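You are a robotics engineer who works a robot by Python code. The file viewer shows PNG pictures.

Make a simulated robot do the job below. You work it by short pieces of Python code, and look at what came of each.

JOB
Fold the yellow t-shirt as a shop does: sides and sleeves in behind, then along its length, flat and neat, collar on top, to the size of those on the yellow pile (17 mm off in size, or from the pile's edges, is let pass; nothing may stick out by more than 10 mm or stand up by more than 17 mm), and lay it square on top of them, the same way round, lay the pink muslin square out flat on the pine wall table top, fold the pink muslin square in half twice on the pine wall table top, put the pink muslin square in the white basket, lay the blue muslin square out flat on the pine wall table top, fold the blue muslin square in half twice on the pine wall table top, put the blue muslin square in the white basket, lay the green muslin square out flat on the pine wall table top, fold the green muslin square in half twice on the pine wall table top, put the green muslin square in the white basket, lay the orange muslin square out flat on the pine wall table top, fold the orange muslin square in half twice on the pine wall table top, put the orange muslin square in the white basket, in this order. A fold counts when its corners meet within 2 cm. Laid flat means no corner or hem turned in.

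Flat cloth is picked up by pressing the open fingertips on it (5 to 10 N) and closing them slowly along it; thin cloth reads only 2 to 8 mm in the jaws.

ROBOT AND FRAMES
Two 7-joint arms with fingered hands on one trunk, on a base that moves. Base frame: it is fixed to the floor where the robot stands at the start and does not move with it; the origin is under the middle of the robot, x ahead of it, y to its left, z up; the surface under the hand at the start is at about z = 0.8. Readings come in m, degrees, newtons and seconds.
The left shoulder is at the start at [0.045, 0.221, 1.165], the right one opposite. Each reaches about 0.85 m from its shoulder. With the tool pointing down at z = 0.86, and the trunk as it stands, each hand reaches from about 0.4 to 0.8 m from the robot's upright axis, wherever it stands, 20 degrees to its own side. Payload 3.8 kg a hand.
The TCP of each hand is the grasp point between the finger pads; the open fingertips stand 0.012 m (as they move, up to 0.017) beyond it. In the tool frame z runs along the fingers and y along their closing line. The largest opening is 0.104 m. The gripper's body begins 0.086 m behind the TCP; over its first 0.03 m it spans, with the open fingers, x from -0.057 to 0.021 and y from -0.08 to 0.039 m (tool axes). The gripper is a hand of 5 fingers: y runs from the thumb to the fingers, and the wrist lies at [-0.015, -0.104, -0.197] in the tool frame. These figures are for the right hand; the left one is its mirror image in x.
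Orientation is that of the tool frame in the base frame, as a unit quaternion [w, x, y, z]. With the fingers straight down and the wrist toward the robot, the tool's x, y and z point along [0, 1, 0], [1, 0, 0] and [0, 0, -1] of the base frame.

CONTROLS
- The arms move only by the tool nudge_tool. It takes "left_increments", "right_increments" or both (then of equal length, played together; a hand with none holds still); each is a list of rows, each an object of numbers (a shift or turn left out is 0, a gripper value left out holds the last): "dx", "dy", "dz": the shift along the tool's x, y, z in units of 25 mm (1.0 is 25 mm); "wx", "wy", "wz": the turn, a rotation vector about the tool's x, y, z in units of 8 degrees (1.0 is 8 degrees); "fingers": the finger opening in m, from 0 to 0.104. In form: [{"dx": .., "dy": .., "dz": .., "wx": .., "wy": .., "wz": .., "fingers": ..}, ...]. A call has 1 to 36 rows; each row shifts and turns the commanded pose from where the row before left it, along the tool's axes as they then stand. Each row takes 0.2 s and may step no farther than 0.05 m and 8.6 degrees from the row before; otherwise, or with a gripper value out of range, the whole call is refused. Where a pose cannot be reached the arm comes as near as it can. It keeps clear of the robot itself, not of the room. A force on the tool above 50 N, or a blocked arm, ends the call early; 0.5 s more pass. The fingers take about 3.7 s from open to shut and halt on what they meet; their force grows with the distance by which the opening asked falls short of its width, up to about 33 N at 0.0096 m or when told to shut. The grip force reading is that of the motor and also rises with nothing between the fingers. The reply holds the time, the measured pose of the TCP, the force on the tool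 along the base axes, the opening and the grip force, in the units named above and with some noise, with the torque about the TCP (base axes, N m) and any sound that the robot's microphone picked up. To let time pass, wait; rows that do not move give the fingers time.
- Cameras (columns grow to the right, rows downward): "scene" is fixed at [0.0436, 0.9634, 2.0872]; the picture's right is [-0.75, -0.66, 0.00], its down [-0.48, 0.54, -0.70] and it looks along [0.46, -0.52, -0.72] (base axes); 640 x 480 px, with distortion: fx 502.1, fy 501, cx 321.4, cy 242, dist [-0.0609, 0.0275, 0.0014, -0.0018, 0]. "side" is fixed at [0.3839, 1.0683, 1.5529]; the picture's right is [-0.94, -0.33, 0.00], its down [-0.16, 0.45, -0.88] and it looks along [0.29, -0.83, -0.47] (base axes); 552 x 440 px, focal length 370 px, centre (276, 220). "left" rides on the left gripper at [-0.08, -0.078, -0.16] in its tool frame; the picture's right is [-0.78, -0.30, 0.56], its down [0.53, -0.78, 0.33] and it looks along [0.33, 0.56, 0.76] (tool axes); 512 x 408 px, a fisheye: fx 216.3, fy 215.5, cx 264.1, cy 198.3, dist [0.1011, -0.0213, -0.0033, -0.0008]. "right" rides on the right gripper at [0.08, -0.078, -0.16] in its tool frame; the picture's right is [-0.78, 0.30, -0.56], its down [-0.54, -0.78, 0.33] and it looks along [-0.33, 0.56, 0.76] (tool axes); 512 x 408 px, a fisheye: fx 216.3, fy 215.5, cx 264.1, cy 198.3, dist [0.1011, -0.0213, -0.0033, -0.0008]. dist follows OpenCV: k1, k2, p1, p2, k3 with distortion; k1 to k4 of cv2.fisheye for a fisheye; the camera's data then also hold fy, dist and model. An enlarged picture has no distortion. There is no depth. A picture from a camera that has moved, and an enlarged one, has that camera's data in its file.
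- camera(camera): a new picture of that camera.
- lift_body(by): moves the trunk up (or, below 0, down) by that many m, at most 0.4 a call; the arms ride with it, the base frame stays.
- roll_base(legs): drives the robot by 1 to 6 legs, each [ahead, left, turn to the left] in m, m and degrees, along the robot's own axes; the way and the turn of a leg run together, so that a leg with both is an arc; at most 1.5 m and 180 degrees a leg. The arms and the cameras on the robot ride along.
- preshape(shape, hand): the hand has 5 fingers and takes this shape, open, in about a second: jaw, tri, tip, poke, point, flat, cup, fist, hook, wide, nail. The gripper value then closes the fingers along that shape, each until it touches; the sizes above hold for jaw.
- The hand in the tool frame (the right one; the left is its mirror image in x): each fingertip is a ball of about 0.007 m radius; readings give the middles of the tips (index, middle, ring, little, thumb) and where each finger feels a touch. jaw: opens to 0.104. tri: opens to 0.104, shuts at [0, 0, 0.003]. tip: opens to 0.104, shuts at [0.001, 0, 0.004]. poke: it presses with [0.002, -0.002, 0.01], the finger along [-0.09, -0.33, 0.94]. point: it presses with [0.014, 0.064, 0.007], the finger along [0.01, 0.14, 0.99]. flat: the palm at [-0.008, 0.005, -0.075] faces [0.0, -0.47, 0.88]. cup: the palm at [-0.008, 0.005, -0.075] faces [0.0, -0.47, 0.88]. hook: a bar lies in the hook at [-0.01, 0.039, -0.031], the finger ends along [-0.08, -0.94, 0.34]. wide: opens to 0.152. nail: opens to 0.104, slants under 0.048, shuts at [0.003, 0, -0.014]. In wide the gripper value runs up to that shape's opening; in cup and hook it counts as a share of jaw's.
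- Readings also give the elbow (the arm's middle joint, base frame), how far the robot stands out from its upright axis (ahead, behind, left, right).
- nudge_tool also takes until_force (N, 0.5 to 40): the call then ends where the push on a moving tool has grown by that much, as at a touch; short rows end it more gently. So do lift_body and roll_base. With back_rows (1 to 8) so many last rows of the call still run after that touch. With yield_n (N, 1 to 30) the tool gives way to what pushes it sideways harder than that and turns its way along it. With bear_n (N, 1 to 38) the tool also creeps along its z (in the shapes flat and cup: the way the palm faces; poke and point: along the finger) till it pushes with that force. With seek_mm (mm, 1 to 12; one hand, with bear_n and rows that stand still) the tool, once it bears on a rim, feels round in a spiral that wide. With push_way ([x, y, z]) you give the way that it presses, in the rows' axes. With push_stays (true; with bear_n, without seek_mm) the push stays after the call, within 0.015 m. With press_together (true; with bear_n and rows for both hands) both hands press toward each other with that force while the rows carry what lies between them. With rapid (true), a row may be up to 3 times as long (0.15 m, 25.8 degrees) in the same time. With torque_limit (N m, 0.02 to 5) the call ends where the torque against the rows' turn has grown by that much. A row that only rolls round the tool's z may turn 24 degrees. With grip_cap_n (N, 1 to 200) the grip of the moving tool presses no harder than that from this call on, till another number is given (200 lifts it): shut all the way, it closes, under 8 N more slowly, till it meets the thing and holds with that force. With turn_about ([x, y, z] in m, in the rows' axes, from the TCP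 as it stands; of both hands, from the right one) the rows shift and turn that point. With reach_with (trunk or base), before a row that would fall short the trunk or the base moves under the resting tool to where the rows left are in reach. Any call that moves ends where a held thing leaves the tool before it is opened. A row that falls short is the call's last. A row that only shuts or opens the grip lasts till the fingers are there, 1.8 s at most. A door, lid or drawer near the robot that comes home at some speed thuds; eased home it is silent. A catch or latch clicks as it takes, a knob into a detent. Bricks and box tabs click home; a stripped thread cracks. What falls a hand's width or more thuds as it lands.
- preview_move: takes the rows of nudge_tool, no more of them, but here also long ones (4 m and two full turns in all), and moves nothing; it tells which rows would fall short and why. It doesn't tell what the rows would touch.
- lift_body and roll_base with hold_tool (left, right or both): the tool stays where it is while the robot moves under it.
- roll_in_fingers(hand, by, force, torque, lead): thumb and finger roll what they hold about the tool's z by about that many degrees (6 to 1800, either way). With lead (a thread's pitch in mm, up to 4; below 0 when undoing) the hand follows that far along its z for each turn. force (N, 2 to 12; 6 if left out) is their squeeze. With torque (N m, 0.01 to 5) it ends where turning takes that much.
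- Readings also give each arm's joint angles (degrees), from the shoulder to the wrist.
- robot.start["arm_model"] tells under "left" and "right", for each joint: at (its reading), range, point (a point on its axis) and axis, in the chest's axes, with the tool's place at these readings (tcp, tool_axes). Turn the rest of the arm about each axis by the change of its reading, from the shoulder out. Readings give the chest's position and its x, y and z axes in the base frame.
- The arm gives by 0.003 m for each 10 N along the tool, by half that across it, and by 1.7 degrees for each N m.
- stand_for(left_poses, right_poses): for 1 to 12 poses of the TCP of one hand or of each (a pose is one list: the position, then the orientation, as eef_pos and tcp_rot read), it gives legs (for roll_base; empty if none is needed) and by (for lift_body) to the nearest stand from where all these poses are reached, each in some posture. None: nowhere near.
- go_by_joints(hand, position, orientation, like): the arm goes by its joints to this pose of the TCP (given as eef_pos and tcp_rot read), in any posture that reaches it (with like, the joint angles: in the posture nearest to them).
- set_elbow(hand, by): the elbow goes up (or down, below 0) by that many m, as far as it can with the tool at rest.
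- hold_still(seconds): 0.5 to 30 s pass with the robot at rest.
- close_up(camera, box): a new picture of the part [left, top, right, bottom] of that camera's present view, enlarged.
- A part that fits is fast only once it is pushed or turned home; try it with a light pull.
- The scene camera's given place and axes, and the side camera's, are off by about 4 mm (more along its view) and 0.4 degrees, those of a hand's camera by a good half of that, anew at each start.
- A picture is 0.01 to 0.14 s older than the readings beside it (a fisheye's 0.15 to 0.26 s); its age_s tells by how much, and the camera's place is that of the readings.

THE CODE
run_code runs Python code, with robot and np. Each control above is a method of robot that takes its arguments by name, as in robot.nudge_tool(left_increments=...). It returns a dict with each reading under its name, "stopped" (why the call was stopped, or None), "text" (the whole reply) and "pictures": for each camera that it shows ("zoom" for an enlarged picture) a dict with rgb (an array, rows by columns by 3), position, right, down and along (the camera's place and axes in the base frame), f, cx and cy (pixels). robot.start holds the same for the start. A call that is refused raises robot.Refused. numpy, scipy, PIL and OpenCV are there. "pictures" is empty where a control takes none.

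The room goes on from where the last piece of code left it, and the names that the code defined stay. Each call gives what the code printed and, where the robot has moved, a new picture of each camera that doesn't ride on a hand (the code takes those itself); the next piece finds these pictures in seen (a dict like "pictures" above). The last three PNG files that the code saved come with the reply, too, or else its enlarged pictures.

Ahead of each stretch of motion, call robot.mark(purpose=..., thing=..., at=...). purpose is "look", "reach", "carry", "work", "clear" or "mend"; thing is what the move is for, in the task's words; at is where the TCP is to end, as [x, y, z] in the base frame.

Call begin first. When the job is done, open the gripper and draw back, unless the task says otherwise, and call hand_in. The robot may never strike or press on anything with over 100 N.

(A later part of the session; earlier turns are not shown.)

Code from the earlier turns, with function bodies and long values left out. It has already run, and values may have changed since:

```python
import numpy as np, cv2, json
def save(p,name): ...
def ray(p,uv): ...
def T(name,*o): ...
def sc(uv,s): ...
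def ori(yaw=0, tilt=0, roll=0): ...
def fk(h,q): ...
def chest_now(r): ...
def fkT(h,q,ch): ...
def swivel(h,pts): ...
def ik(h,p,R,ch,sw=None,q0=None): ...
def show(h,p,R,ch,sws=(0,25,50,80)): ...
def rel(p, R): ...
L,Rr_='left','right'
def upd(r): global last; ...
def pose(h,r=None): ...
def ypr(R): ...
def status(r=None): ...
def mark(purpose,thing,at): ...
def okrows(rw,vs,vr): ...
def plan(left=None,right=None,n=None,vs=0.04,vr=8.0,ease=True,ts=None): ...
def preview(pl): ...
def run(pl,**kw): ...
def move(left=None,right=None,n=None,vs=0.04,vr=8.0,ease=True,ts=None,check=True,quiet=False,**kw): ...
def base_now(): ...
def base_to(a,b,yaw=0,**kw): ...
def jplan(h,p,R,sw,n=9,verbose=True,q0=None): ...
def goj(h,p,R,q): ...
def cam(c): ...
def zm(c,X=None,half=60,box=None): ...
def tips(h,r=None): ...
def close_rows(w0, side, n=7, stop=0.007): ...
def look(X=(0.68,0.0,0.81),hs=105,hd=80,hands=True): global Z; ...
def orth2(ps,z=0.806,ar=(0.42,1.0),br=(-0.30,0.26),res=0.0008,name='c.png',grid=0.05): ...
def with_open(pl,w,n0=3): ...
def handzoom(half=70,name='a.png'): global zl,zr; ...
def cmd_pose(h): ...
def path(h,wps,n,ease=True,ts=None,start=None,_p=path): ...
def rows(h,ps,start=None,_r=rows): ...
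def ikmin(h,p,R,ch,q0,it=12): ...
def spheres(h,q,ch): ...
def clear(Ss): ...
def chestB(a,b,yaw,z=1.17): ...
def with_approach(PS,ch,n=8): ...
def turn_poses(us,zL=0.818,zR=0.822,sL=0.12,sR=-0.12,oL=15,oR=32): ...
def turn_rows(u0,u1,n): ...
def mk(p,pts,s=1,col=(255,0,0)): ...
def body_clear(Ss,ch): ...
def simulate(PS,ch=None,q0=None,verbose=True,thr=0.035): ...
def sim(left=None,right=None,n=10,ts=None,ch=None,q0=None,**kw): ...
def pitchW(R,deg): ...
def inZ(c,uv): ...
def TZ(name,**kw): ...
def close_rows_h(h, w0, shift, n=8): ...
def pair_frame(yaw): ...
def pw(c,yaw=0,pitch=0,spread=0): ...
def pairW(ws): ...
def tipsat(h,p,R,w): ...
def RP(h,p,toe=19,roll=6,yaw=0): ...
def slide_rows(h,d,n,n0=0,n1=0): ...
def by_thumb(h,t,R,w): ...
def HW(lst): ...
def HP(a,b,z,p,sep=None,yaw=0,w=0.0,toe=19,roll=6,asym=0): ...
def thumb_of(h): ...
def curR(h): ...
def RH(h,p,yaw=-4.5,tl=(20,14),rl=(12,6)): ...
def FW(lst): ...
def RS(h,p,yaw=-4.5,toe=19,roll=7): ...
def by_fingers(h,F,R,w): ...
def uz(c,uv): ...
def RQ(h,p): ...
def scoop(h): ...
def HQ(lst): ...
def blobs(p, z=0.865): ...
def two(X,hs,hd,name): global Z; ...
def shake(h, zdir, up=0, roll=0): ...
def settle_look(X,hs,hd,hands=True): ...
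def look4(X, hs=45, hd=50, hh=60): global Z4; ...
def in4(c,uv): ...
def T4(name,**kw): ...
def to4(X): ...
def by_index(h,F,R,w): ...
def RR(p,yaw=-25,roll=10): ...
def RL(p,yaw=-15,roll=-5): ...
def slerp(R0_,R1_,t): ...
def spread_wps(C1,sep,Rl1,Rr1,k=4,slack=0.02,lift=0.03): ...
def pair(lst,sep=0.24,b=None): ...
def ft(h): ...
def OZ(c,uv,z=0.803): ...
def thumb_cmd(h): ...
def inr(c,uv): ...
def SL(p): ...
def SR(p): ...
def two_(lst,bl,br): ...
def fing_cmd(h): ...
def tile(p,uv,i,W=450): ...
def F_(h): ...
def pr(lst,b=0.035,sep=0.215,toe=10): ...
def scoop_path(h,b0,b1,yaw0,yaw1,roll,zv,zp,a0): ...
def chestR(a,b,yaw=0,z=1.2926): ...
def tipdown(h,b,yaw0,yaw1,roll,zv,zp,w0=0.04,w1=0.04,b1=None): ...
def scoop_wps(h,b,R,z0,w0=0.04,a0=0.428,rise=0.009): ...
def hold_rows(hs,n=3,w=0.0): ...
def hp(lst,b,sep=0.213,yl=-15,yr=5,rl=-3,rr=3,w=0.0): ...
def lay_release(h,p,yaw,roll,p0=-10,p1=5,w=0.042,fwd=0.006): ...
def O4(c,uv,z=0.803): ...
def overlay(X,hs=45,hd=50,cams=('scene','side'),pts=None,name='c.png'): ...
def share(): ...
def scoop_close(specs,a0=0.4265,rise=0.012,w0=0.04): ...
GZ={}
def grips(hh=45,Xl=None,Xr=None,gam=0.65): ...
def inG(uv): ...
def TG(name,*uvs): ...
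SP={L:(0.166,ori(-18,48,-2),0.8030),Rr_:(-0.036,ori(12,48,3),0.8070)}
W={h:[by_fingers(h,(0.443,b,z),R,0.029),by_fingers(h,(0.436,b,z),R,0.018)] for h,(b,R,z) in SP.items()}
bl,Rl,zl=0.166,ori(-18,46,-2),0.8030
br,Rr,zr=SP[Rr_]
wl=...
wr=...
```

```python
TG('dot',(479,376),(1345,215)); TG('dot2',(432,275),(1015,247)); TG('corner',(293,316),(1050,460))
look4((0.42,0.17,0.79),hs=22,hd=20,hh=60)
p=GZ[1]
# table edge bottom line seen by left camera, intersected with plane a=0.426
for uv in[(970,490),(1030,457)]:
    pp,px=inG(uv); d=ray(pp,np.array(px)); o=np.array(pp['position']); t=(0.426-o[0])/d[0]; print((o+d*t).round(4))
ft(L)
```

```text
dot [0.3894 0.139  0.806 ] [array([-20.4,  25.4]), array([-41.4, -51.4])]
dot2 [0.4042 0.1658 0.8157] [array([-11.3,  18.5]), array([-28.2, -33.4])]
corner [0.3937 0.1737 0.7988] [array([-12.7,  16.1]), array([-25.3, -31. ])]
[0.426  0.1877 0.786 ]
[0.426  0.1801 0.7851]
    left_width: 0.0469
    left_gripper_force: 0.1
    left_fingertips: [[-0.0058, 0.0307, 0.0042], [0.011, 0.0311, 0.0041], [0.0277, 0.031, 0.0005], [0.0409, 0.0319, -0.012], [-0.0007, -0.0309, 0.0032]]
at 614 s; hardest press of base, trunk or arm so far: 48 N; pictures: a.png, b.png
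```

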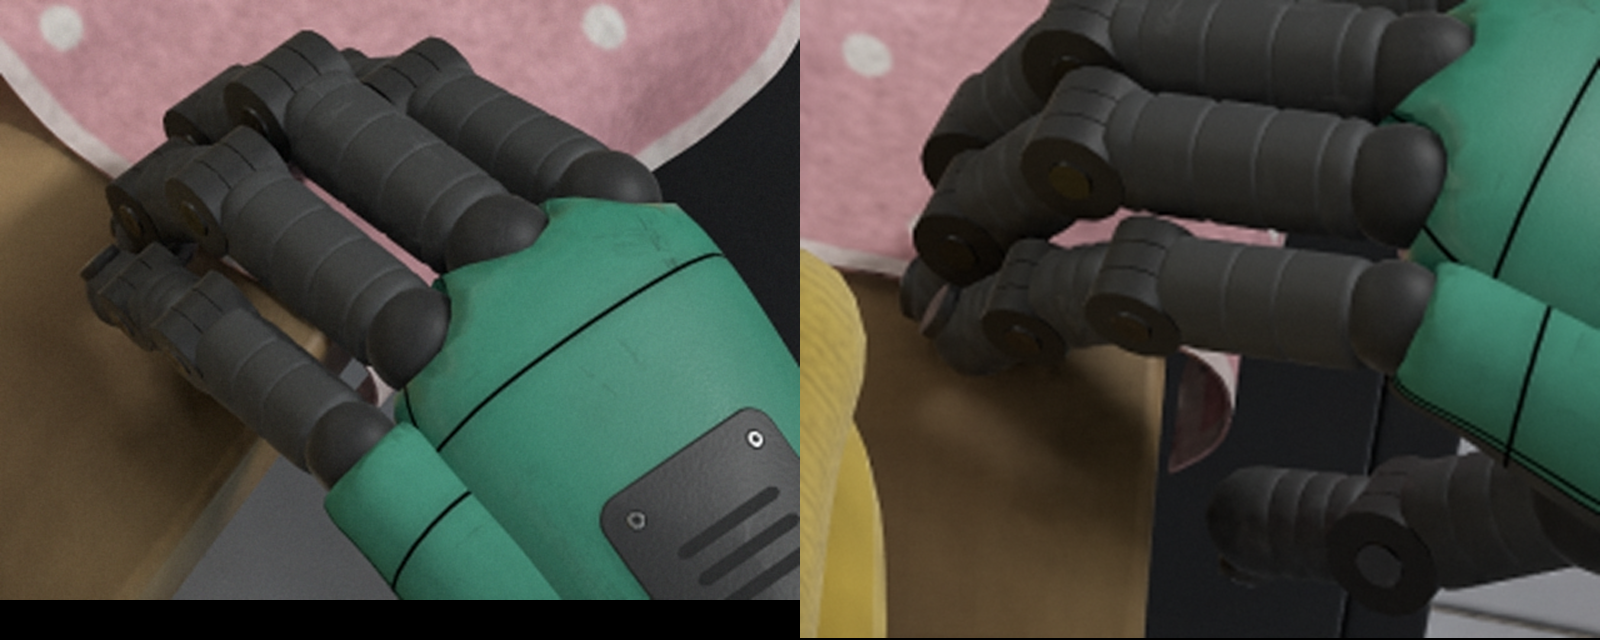

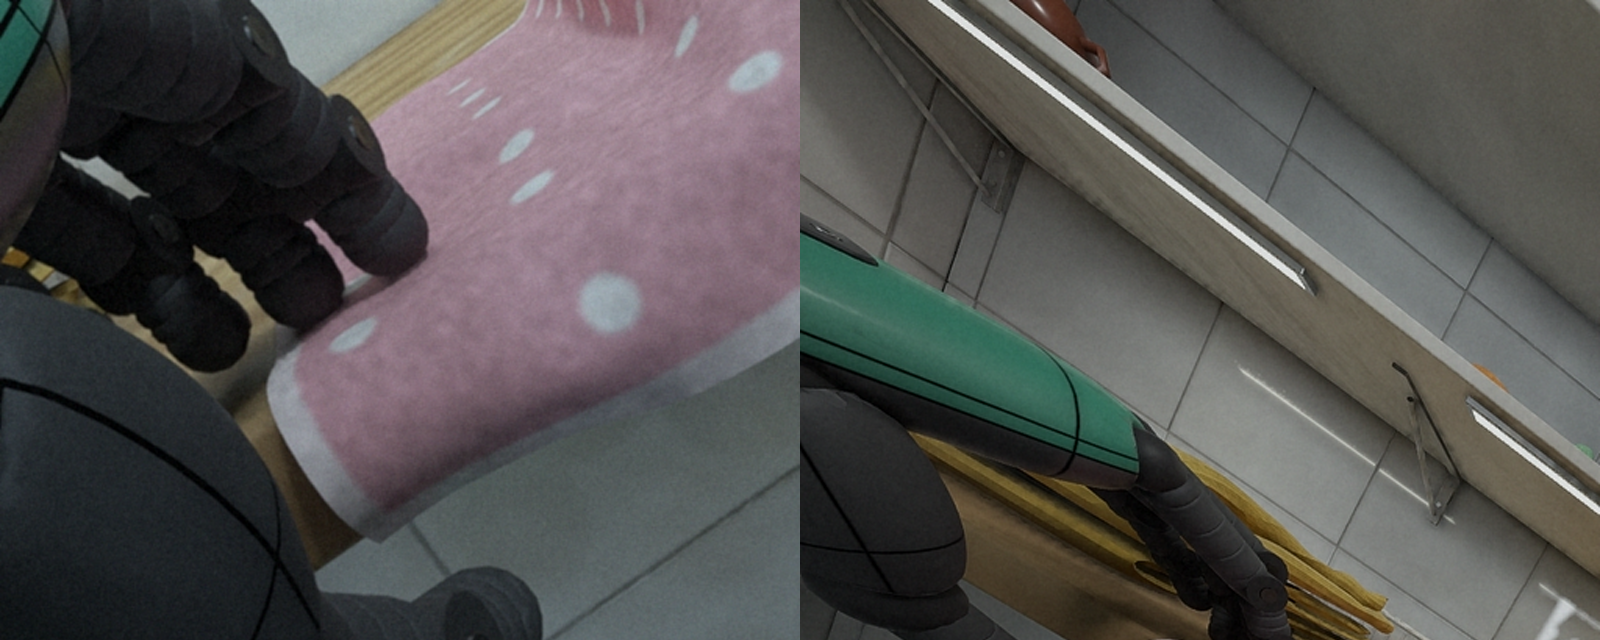

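```python
mark('mend','pink muslin square',(0.48,0.17,0.81))
wl=[by_fingers(L,(0.447,bl,0.8022),ori(-18,40,-2),0.044),by_fingers(L,(0.455,bl,0.8030),ori(-16,20,-2),0.04),by_fingers(L,(0.464,bl,0.8040),ori(-14,-2,-2),0.036),by_fingers(L,(0.478,bl,0.8040),ori(-12,-6,-2),0.034),by_fingers(L,(0.503,bl-0.002,0.8040),ori(-10,-6,-2),0.032)]
e,aa,wo,q=sim(left=wl,n=14)
for w_ in wl: print(tipsat(L,*w_)[4])
assert aa[0]>0.005
move(left=wl,n=14,ease=False,ts=[0.1,0.33,0.6,0.76,1])
look4((0.46,0.16,0.80),hs=35,hd=35,hh=70)
```

```text
err {'left': 0.0002} arm-arm (0.095, 'cam', 'cam', 2) {('left', 'pile'): (0.022, 'knuck', 6)}
   left [ 37.  11. -53.  72.  17. -62.  39.] sw40 E [0.16 0.42 1.05]
[0.402 0.179 0.766]
[0.404 0.18  0.786]
[0.415 0.178 0.808]
[0.431 0.176 0.811]
[0.457 0.172 0.811]
t 617.0 base [-0.049  0.167] 0.05 chest z 1.279
  left [0.4806 0.1675 0.8129] ytr [-10.1  -6.   -2.3] w 0.0304 g 0.1 F [-1.6  0.5  7.3] E [0.15 0.42 1.05] sw38 [ 37  10 -52  73  16 -62  38]
  right [ 0.4177 -0.0374  0.8171] ytr [12.  47.9  2.9] w 0.0053 g 14.2 F [-0.  -0.1 -0.1] E [-0.08 -0.15  1.01] sw32 [-16  20 -11  92  15  14   5]
at 617 s; hardest press of base, trunk or arm so far: 48 N; pictures: scene, side, a.png, b.png
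```

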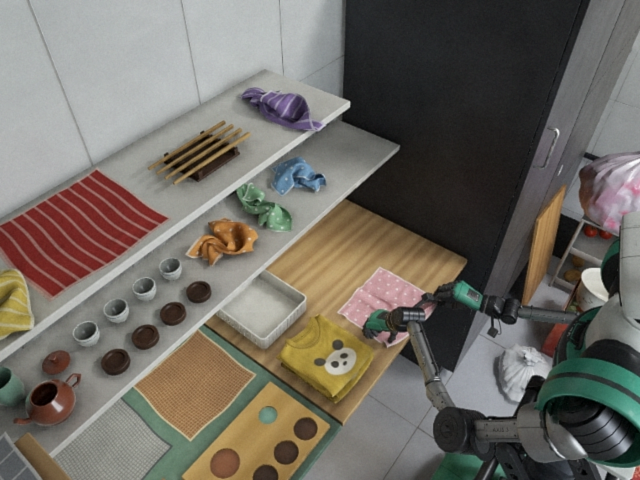

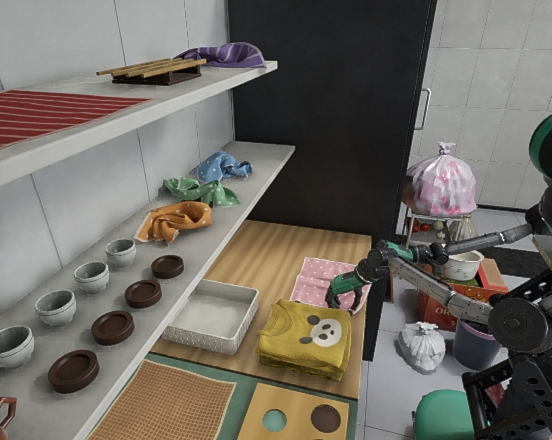

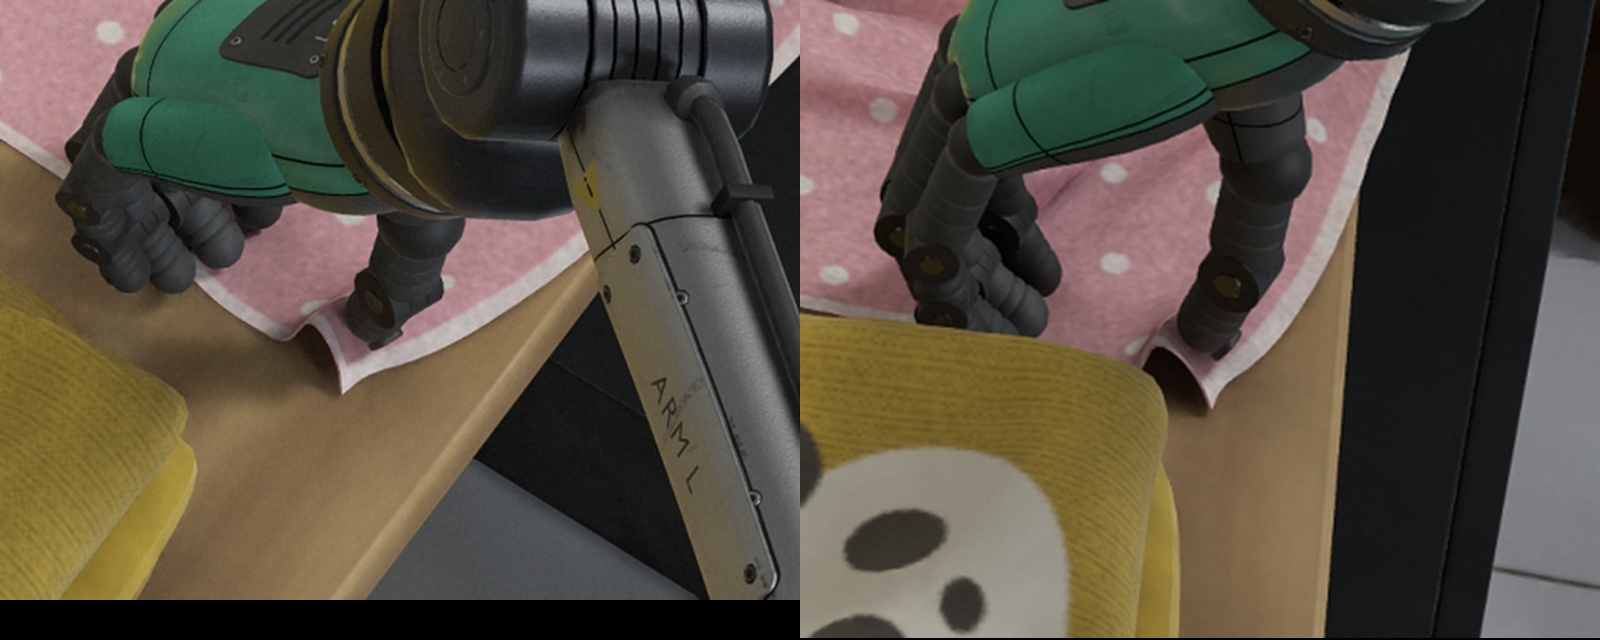

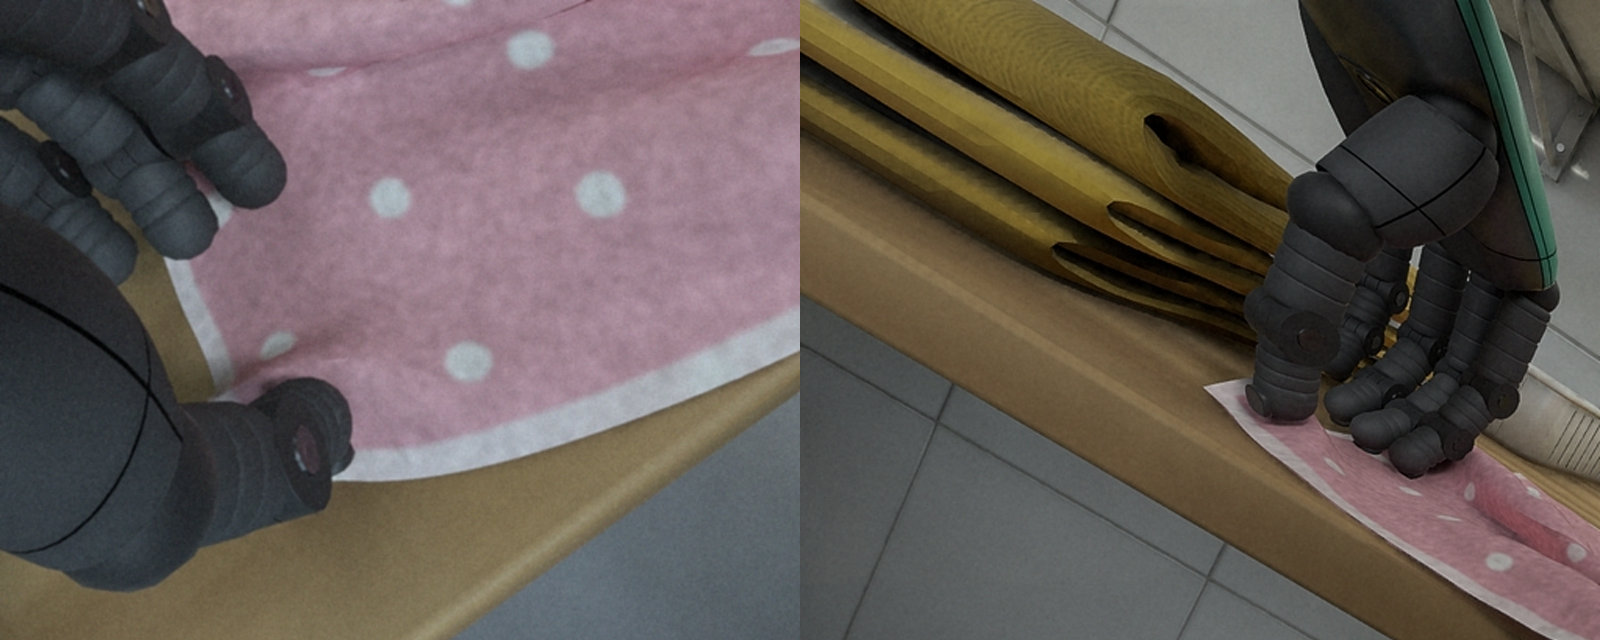

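```python
T4('corner',scene=(343,394),side=(1212,408),right=(1203,386))
for uv in[(350,480),(450,478),(550,455),(650,420)]: O4('left',uv,0.800)
for uv in[(165,260),(215,390)]: O4('left',uv,0.800)
look4((0.55,0.08,0.80),hs=65,hd=65,hh=160)
```

```text
corner [0.4562 0.198  0.8053] [array([-1.2,  3.9]), array([3.4, 1.6]), array([6.2, 0.7])]
left (350, 480) [0.4494 0.1756 0.8   ]
left (450, 478) [0.4399 0.1607 0.8   ]
left (550, 455) [0.4337 0.145  0.8   ]
left (650, 420) [0.4292 0.1293 0.8   ]
left (165, 260) [0.5045 0.1849 0.8   ]
left (215, 390) [0.4772 0.1892 0.8   ]
at 617 s; hardest press of base, trunk or arm so far: 48 N; pictures: a.png, b.png
```

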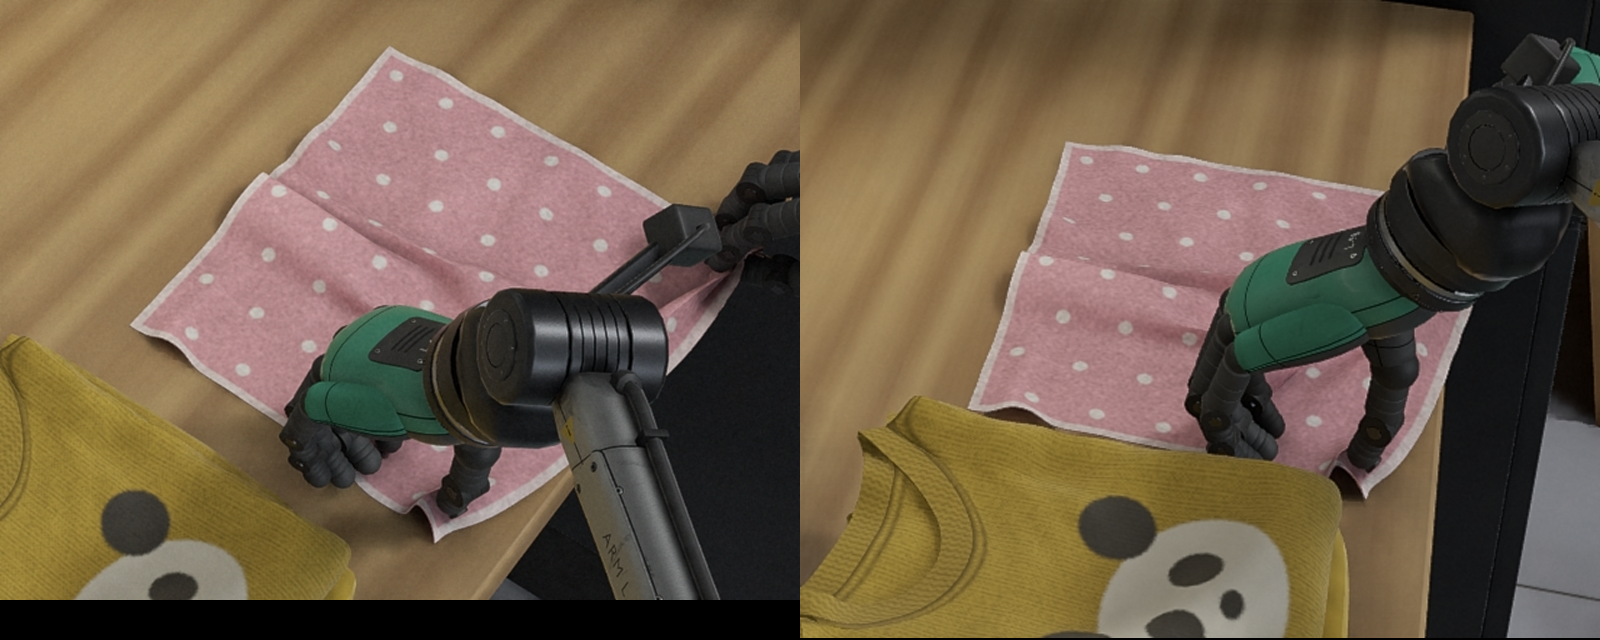

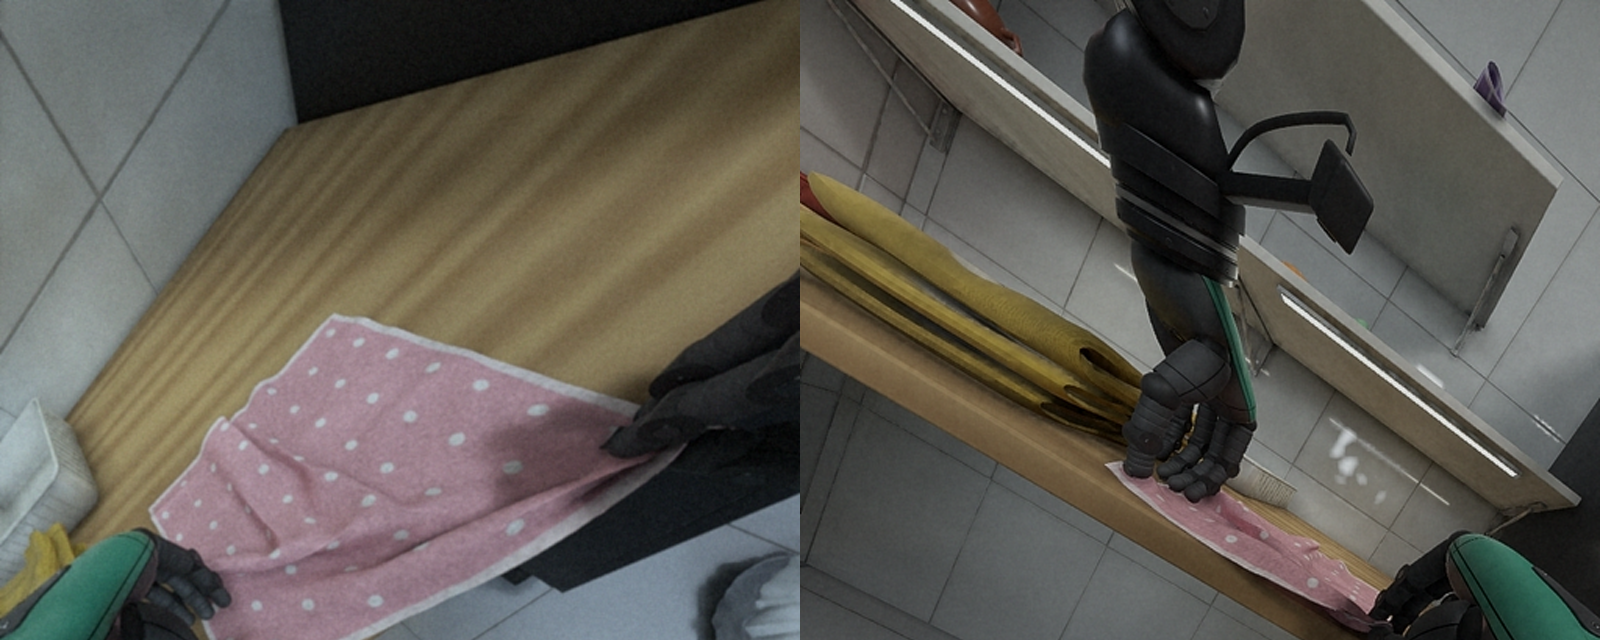

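```python
mark('reach','pink muslin square',(0.42,0.163,0.80))
bl=0.160
wl=[by_fingers(L,(0.502,0.164,0.815),ori(-10,-5,-2),0.034),by_fingers(L,(0.470,bl,0.817),ori(-16,0,-3),0.04),by_fingers(L,(0.4675,bl,0.8045),ori(-16,2,-3),0.04)]
move(left=wl,n=8,ts=[0.25,0.65,1])
assert F_(L)[2]>1.5
wl=[by_fingers(L,(0.460,bl,0.8040),ori(-16,14,-3),0.038),by_fingers(L,(0.452,bl,0.8030),ori(-16,28,-2),0.031),by_fingers(L,(0.444,bl,0.8026),ori(-16,38,-2),0.025)]
for w_ in wl: print(tipsat(L,*w_)[4])
move(left=wl,n=8,ease=False,ts=[0.33,0.7,1])
grips(42,Xl=(0.42,0.165,0.795),Xr=(0.42,-0.04,0.81))
```

```text
t 618.9 base [-0.049  0.167] 0.05 chest z 1.279
  left [0.4426 0.1685 0.8098] ytr [-15.9   1.9  -2.7] w 0.0388 g 0.1 F [0.7 0.7 3.6] E [0.12 0.46 1.03] sw40 [ 29  19 -54  87  10 -56  41]
  right [ 0.4181 -0.0373  0.8169] ytr [12.  47.9  2.9] w 0.0053 g 13.4 F [ 0.   0.  -0.2] E [-0.08 -0.15  1.01] sw32 [-16  20 -11  92  15  15   5]
[0.41  0.174 0.793]
[0.412 0.171 0.783]
[0.412 0.168 0.78 ]
t 621.0 base [-0.049  0.167] 0.05 chest z 1.279
  left [0.427  0.1642 0.7953] ytr [-16.1  38.   -2.2] w 0.0287 g 11.8 F [-0.1  0.   3.4] E [-0.01  0.43  0.99] sw14 [  1  12 -40  86 -73 -21  90]
  right [ 0.4179 -0.0377  0.8168] ytr [12.  47.9  2.9] w 0.0053 g 14.0 F [-0.1 -0.2 -0.1] E [-0.08 -0.15  1.01] sw32 [-16  20 -11  92  15  14   5]
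at 622 s; hardest press of base, trunk or arm so far: 48 N; pictures: scene, side, c.png
```

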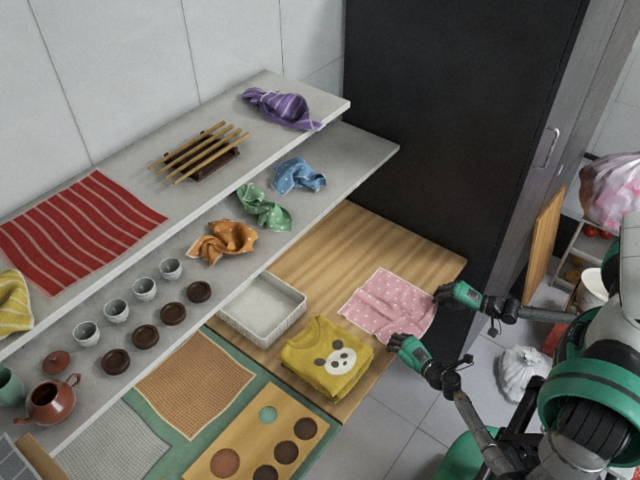

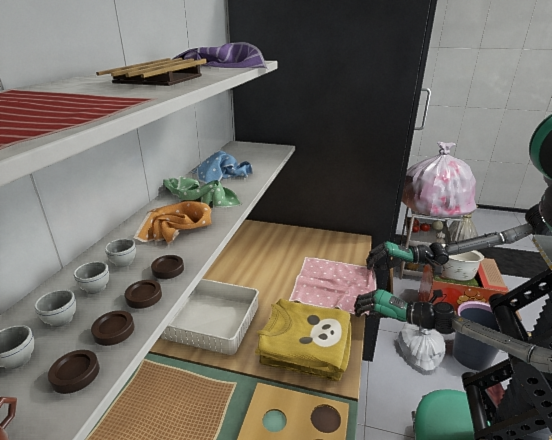

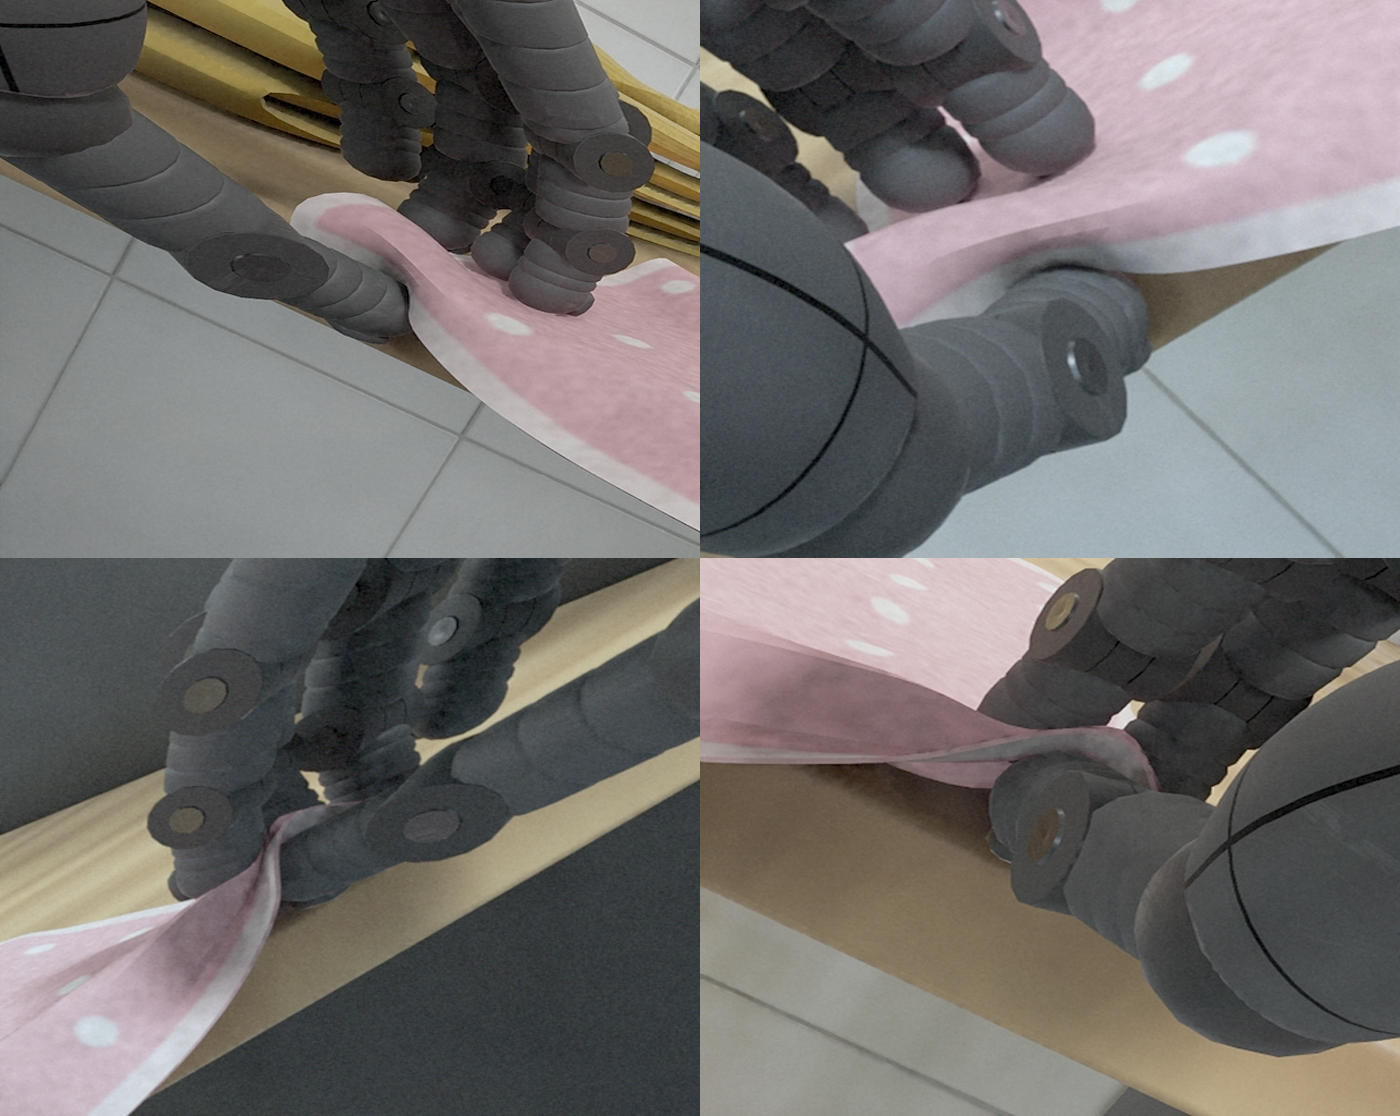

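```python
mark('work','pink muslin square',(0.418,0.163,0.815))
Rl=ori(-16,44,-2)
wl=[by_fingers(L,(0.435,bl,0.8028),ori(-16,40,-2),0.022),by_fingers(L,(0.429,bl,0.8032),ori(-16,42,-2),0.016),by_fingers(L,(0.425,bl,0.805),Rl,0.008),by_fingers(L,(0.424,bl,0.812),Rl,0.0),by_fingers(L,(0.424,bl,0.816),Rl,0.0)]
move(left=wl,n=10,ease=False,ts=[0.2,0.4,0.6,0.8,1]); ft(L)
grips(42)
```

```text
t 624.0 base [-0.049  0.167] 0.05 chest z 1.279
  left [0.4168 0.1627 0.8147] ytr [-15.9  44.2  -1.7] w 0.0056 g 14.3 F [-0.9 -0.   0.5] E [-0.02  0.44  0.99] sw14 [ -1  14 -42  88 -90 -25 105]
  right [ 0.4183 -0.0374  0.8167] ytr [12.  47.9  2.9] w 0.0053 g 14.2 F [ 0.1 -0.1 -0.1] E [-0.08 -0.15  1.01] sw32 [-16  20 -11  92  15  14   5]
    left_width: 0.0056
    left_gripper_force: 14.3
    left_fingertips: [[-0.0056, 0.0092, 0.0036], [0.0105, 0.0083, 0.0028], [0.0277, 0.0057, 0.0006], [0.0419, 0.0079, -0.0125], [-0.0007, -0.0004, -0.0004]]
at 624 s; hardest press of base, trunk or arm so far: 48 N; pictures: scene, side, c.png
```

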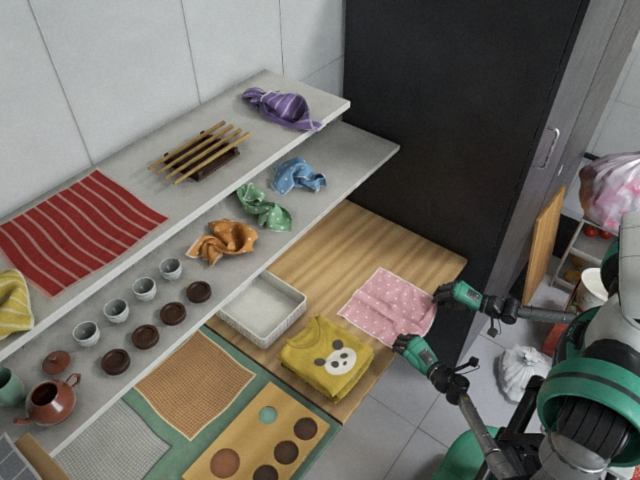

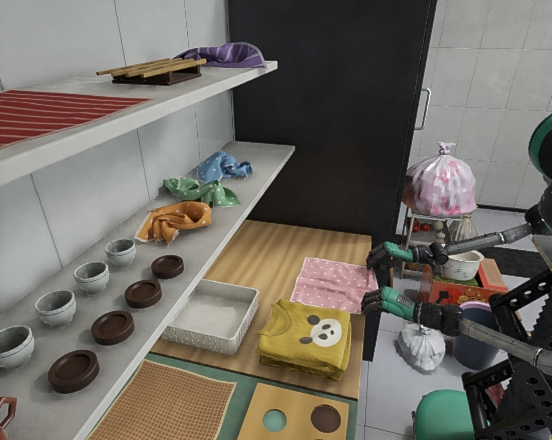

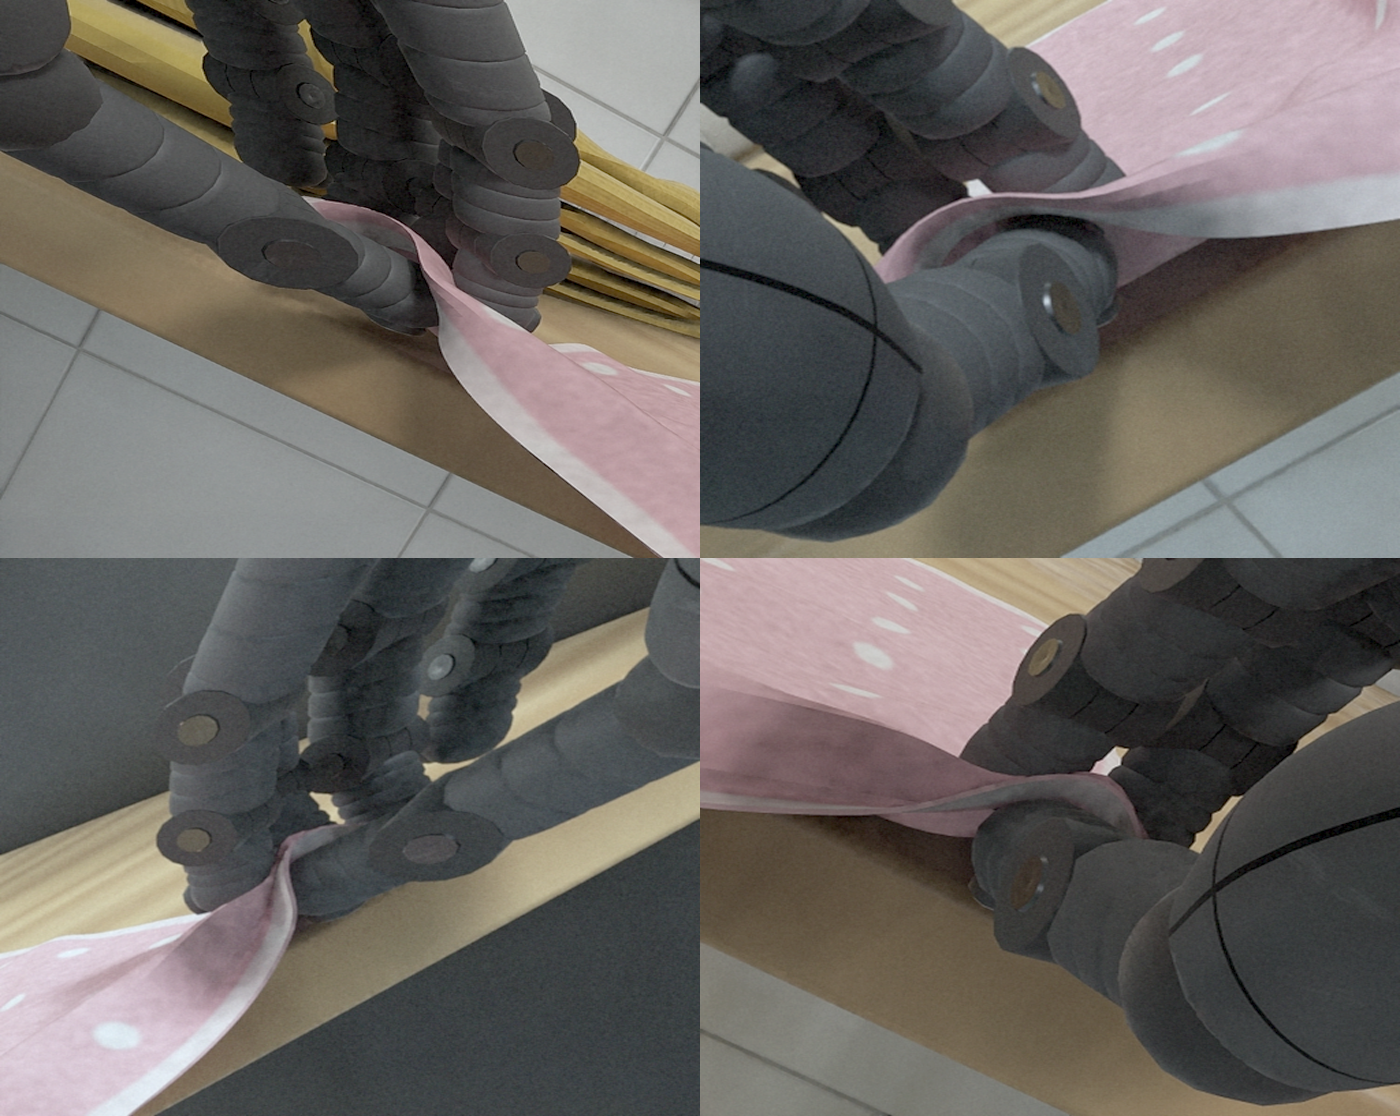

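```python
mark('work','pink muslin square',(0.47,0.165,1.07))
wl=[((0.432,0.163,0.87),ori(-15,38,-2),0.0),((0.455,0.163,0.97),ori(-13,27,-2),0.0),((0.468,0.163,1.07),ori(-12,18,-3),0.0)]
wr=[((0.432,-0.038,0.873),ori(11,40,3),0.0),((0.455,-0.039,0.973),ori(9,28,3),0.0),((0.468,-0.040,1.073),ori(8,18,3),0.0)]
e,aa,wo,q=sim(left=wl,right=wr,n=12)
assert aa[0]>0.005
move(left=wl,right=wr,n=18)
ft(L);ft(Rr_)
look4((0.47,0.06,0.95),hs=80,hd=85,hh=170)
```

```text
err {'left': 0.0002, 'right': 0} arm-arm (0.052, 'cam', 'cam', 11) {('left', 'body'): (0.026, 'fore', 0)}
   left [ 32.  11. -38. 114.   3. -82.  34.] sw27 E [0.14 0.43 1.04]
   right [ 16.  24.  -4. 124.  23. -78.  13.] sw24 E [ 0.07 -0.17  1.02]
t 628.3 base [-0.049  0.167] 0.05 chest z 1.279
  left [0.4683 0.1637 1.0697] ytr [-12.1  17.9  -3.1] w 0.0 g 13.8 F [-0.7 -0.   0.4] E [0.14 0.43 1.04] sw28 [ 33  12 -38 114   4 -82  34]
  right [ 0.4681 -0.0403  1.0731] ytr [ 8.1 18.   3. ] w 0.0 g 14.0 F [-0.1  0.3 -0.3] E [ 0.07 -0.17  1.02] sw24 [ 16  24  -4 124  23 -78  13]
    left_width: 0.0
    left_gripper_force: 13.8
    left_fingertips: [[-0.0027, 0.0051, 0.0056], [0.0112, 0.0042, 0.0051], [0.0282, 0.0002, -0.0005], [0.0436, 0.0019, -0.0126], [0.0034, -0.0068, 0.0038]]
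    right_width: 0.0
    right_gripper_force: 14.0
    right_fingertips: [[0.007, 0.0047, 0.0047], [-0.0107, 0.0047, 0.0045], [-0.0266, 0.001, -0.0006], [-0.0424, 0.0021, -0.0112], [-0.0021, -0.0056, 0.0038]]
at 634 s; hardest press of base, trunk or arm so far: 48 N; pictures: scene, side, a.png, b.png
```

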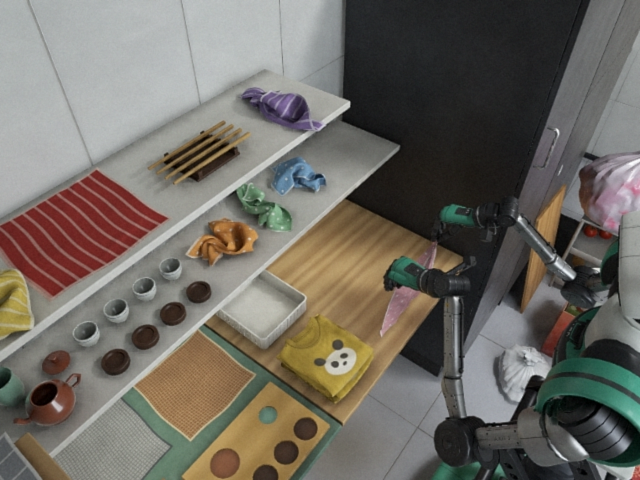

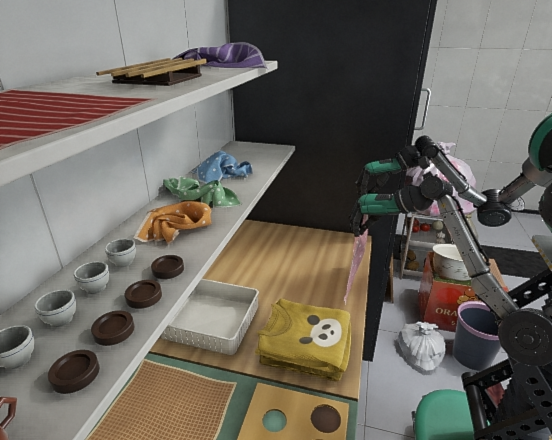

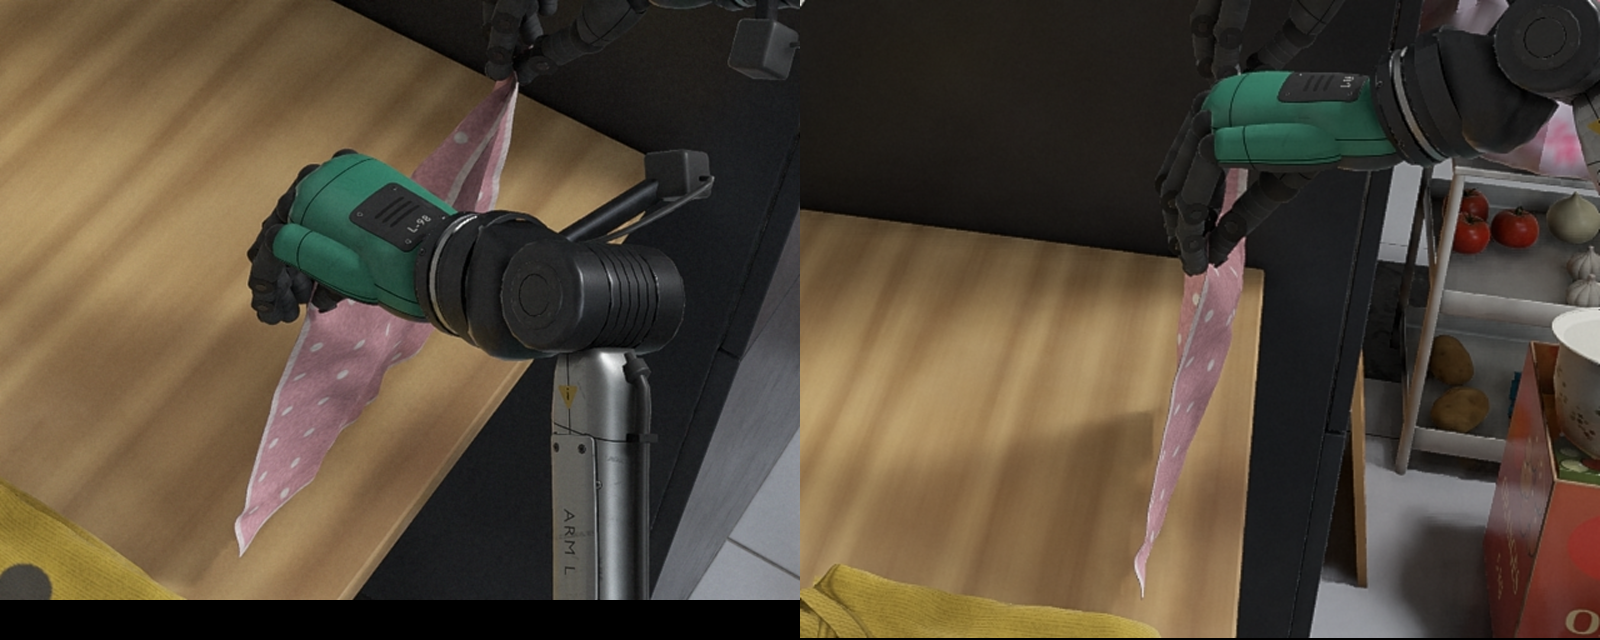

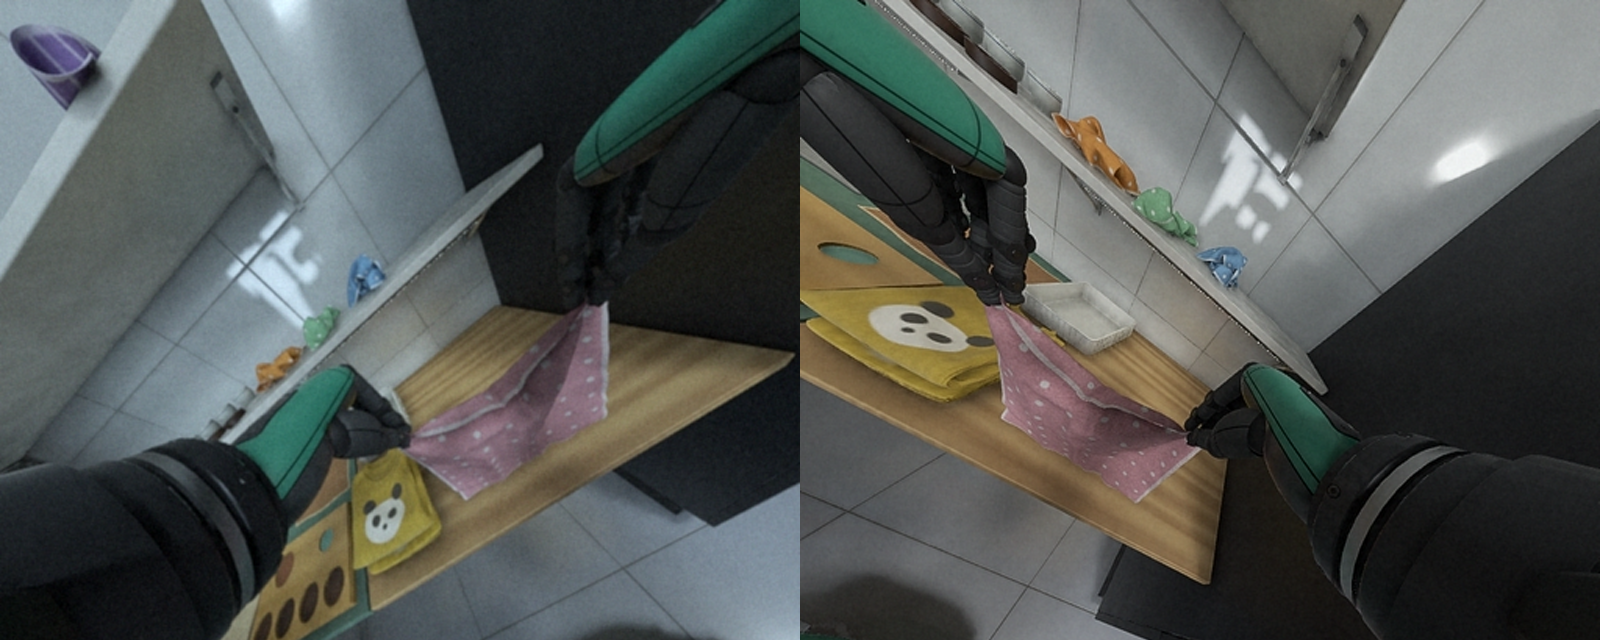

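```python
grips(45)
look4((0.48,0.06,0.90),hs=70,hd=70,hh=110)
```

```text
at 650 s; hardest press of base, trunk or arm so far: 48 N; pictures: c.png, a.png, b.png
```

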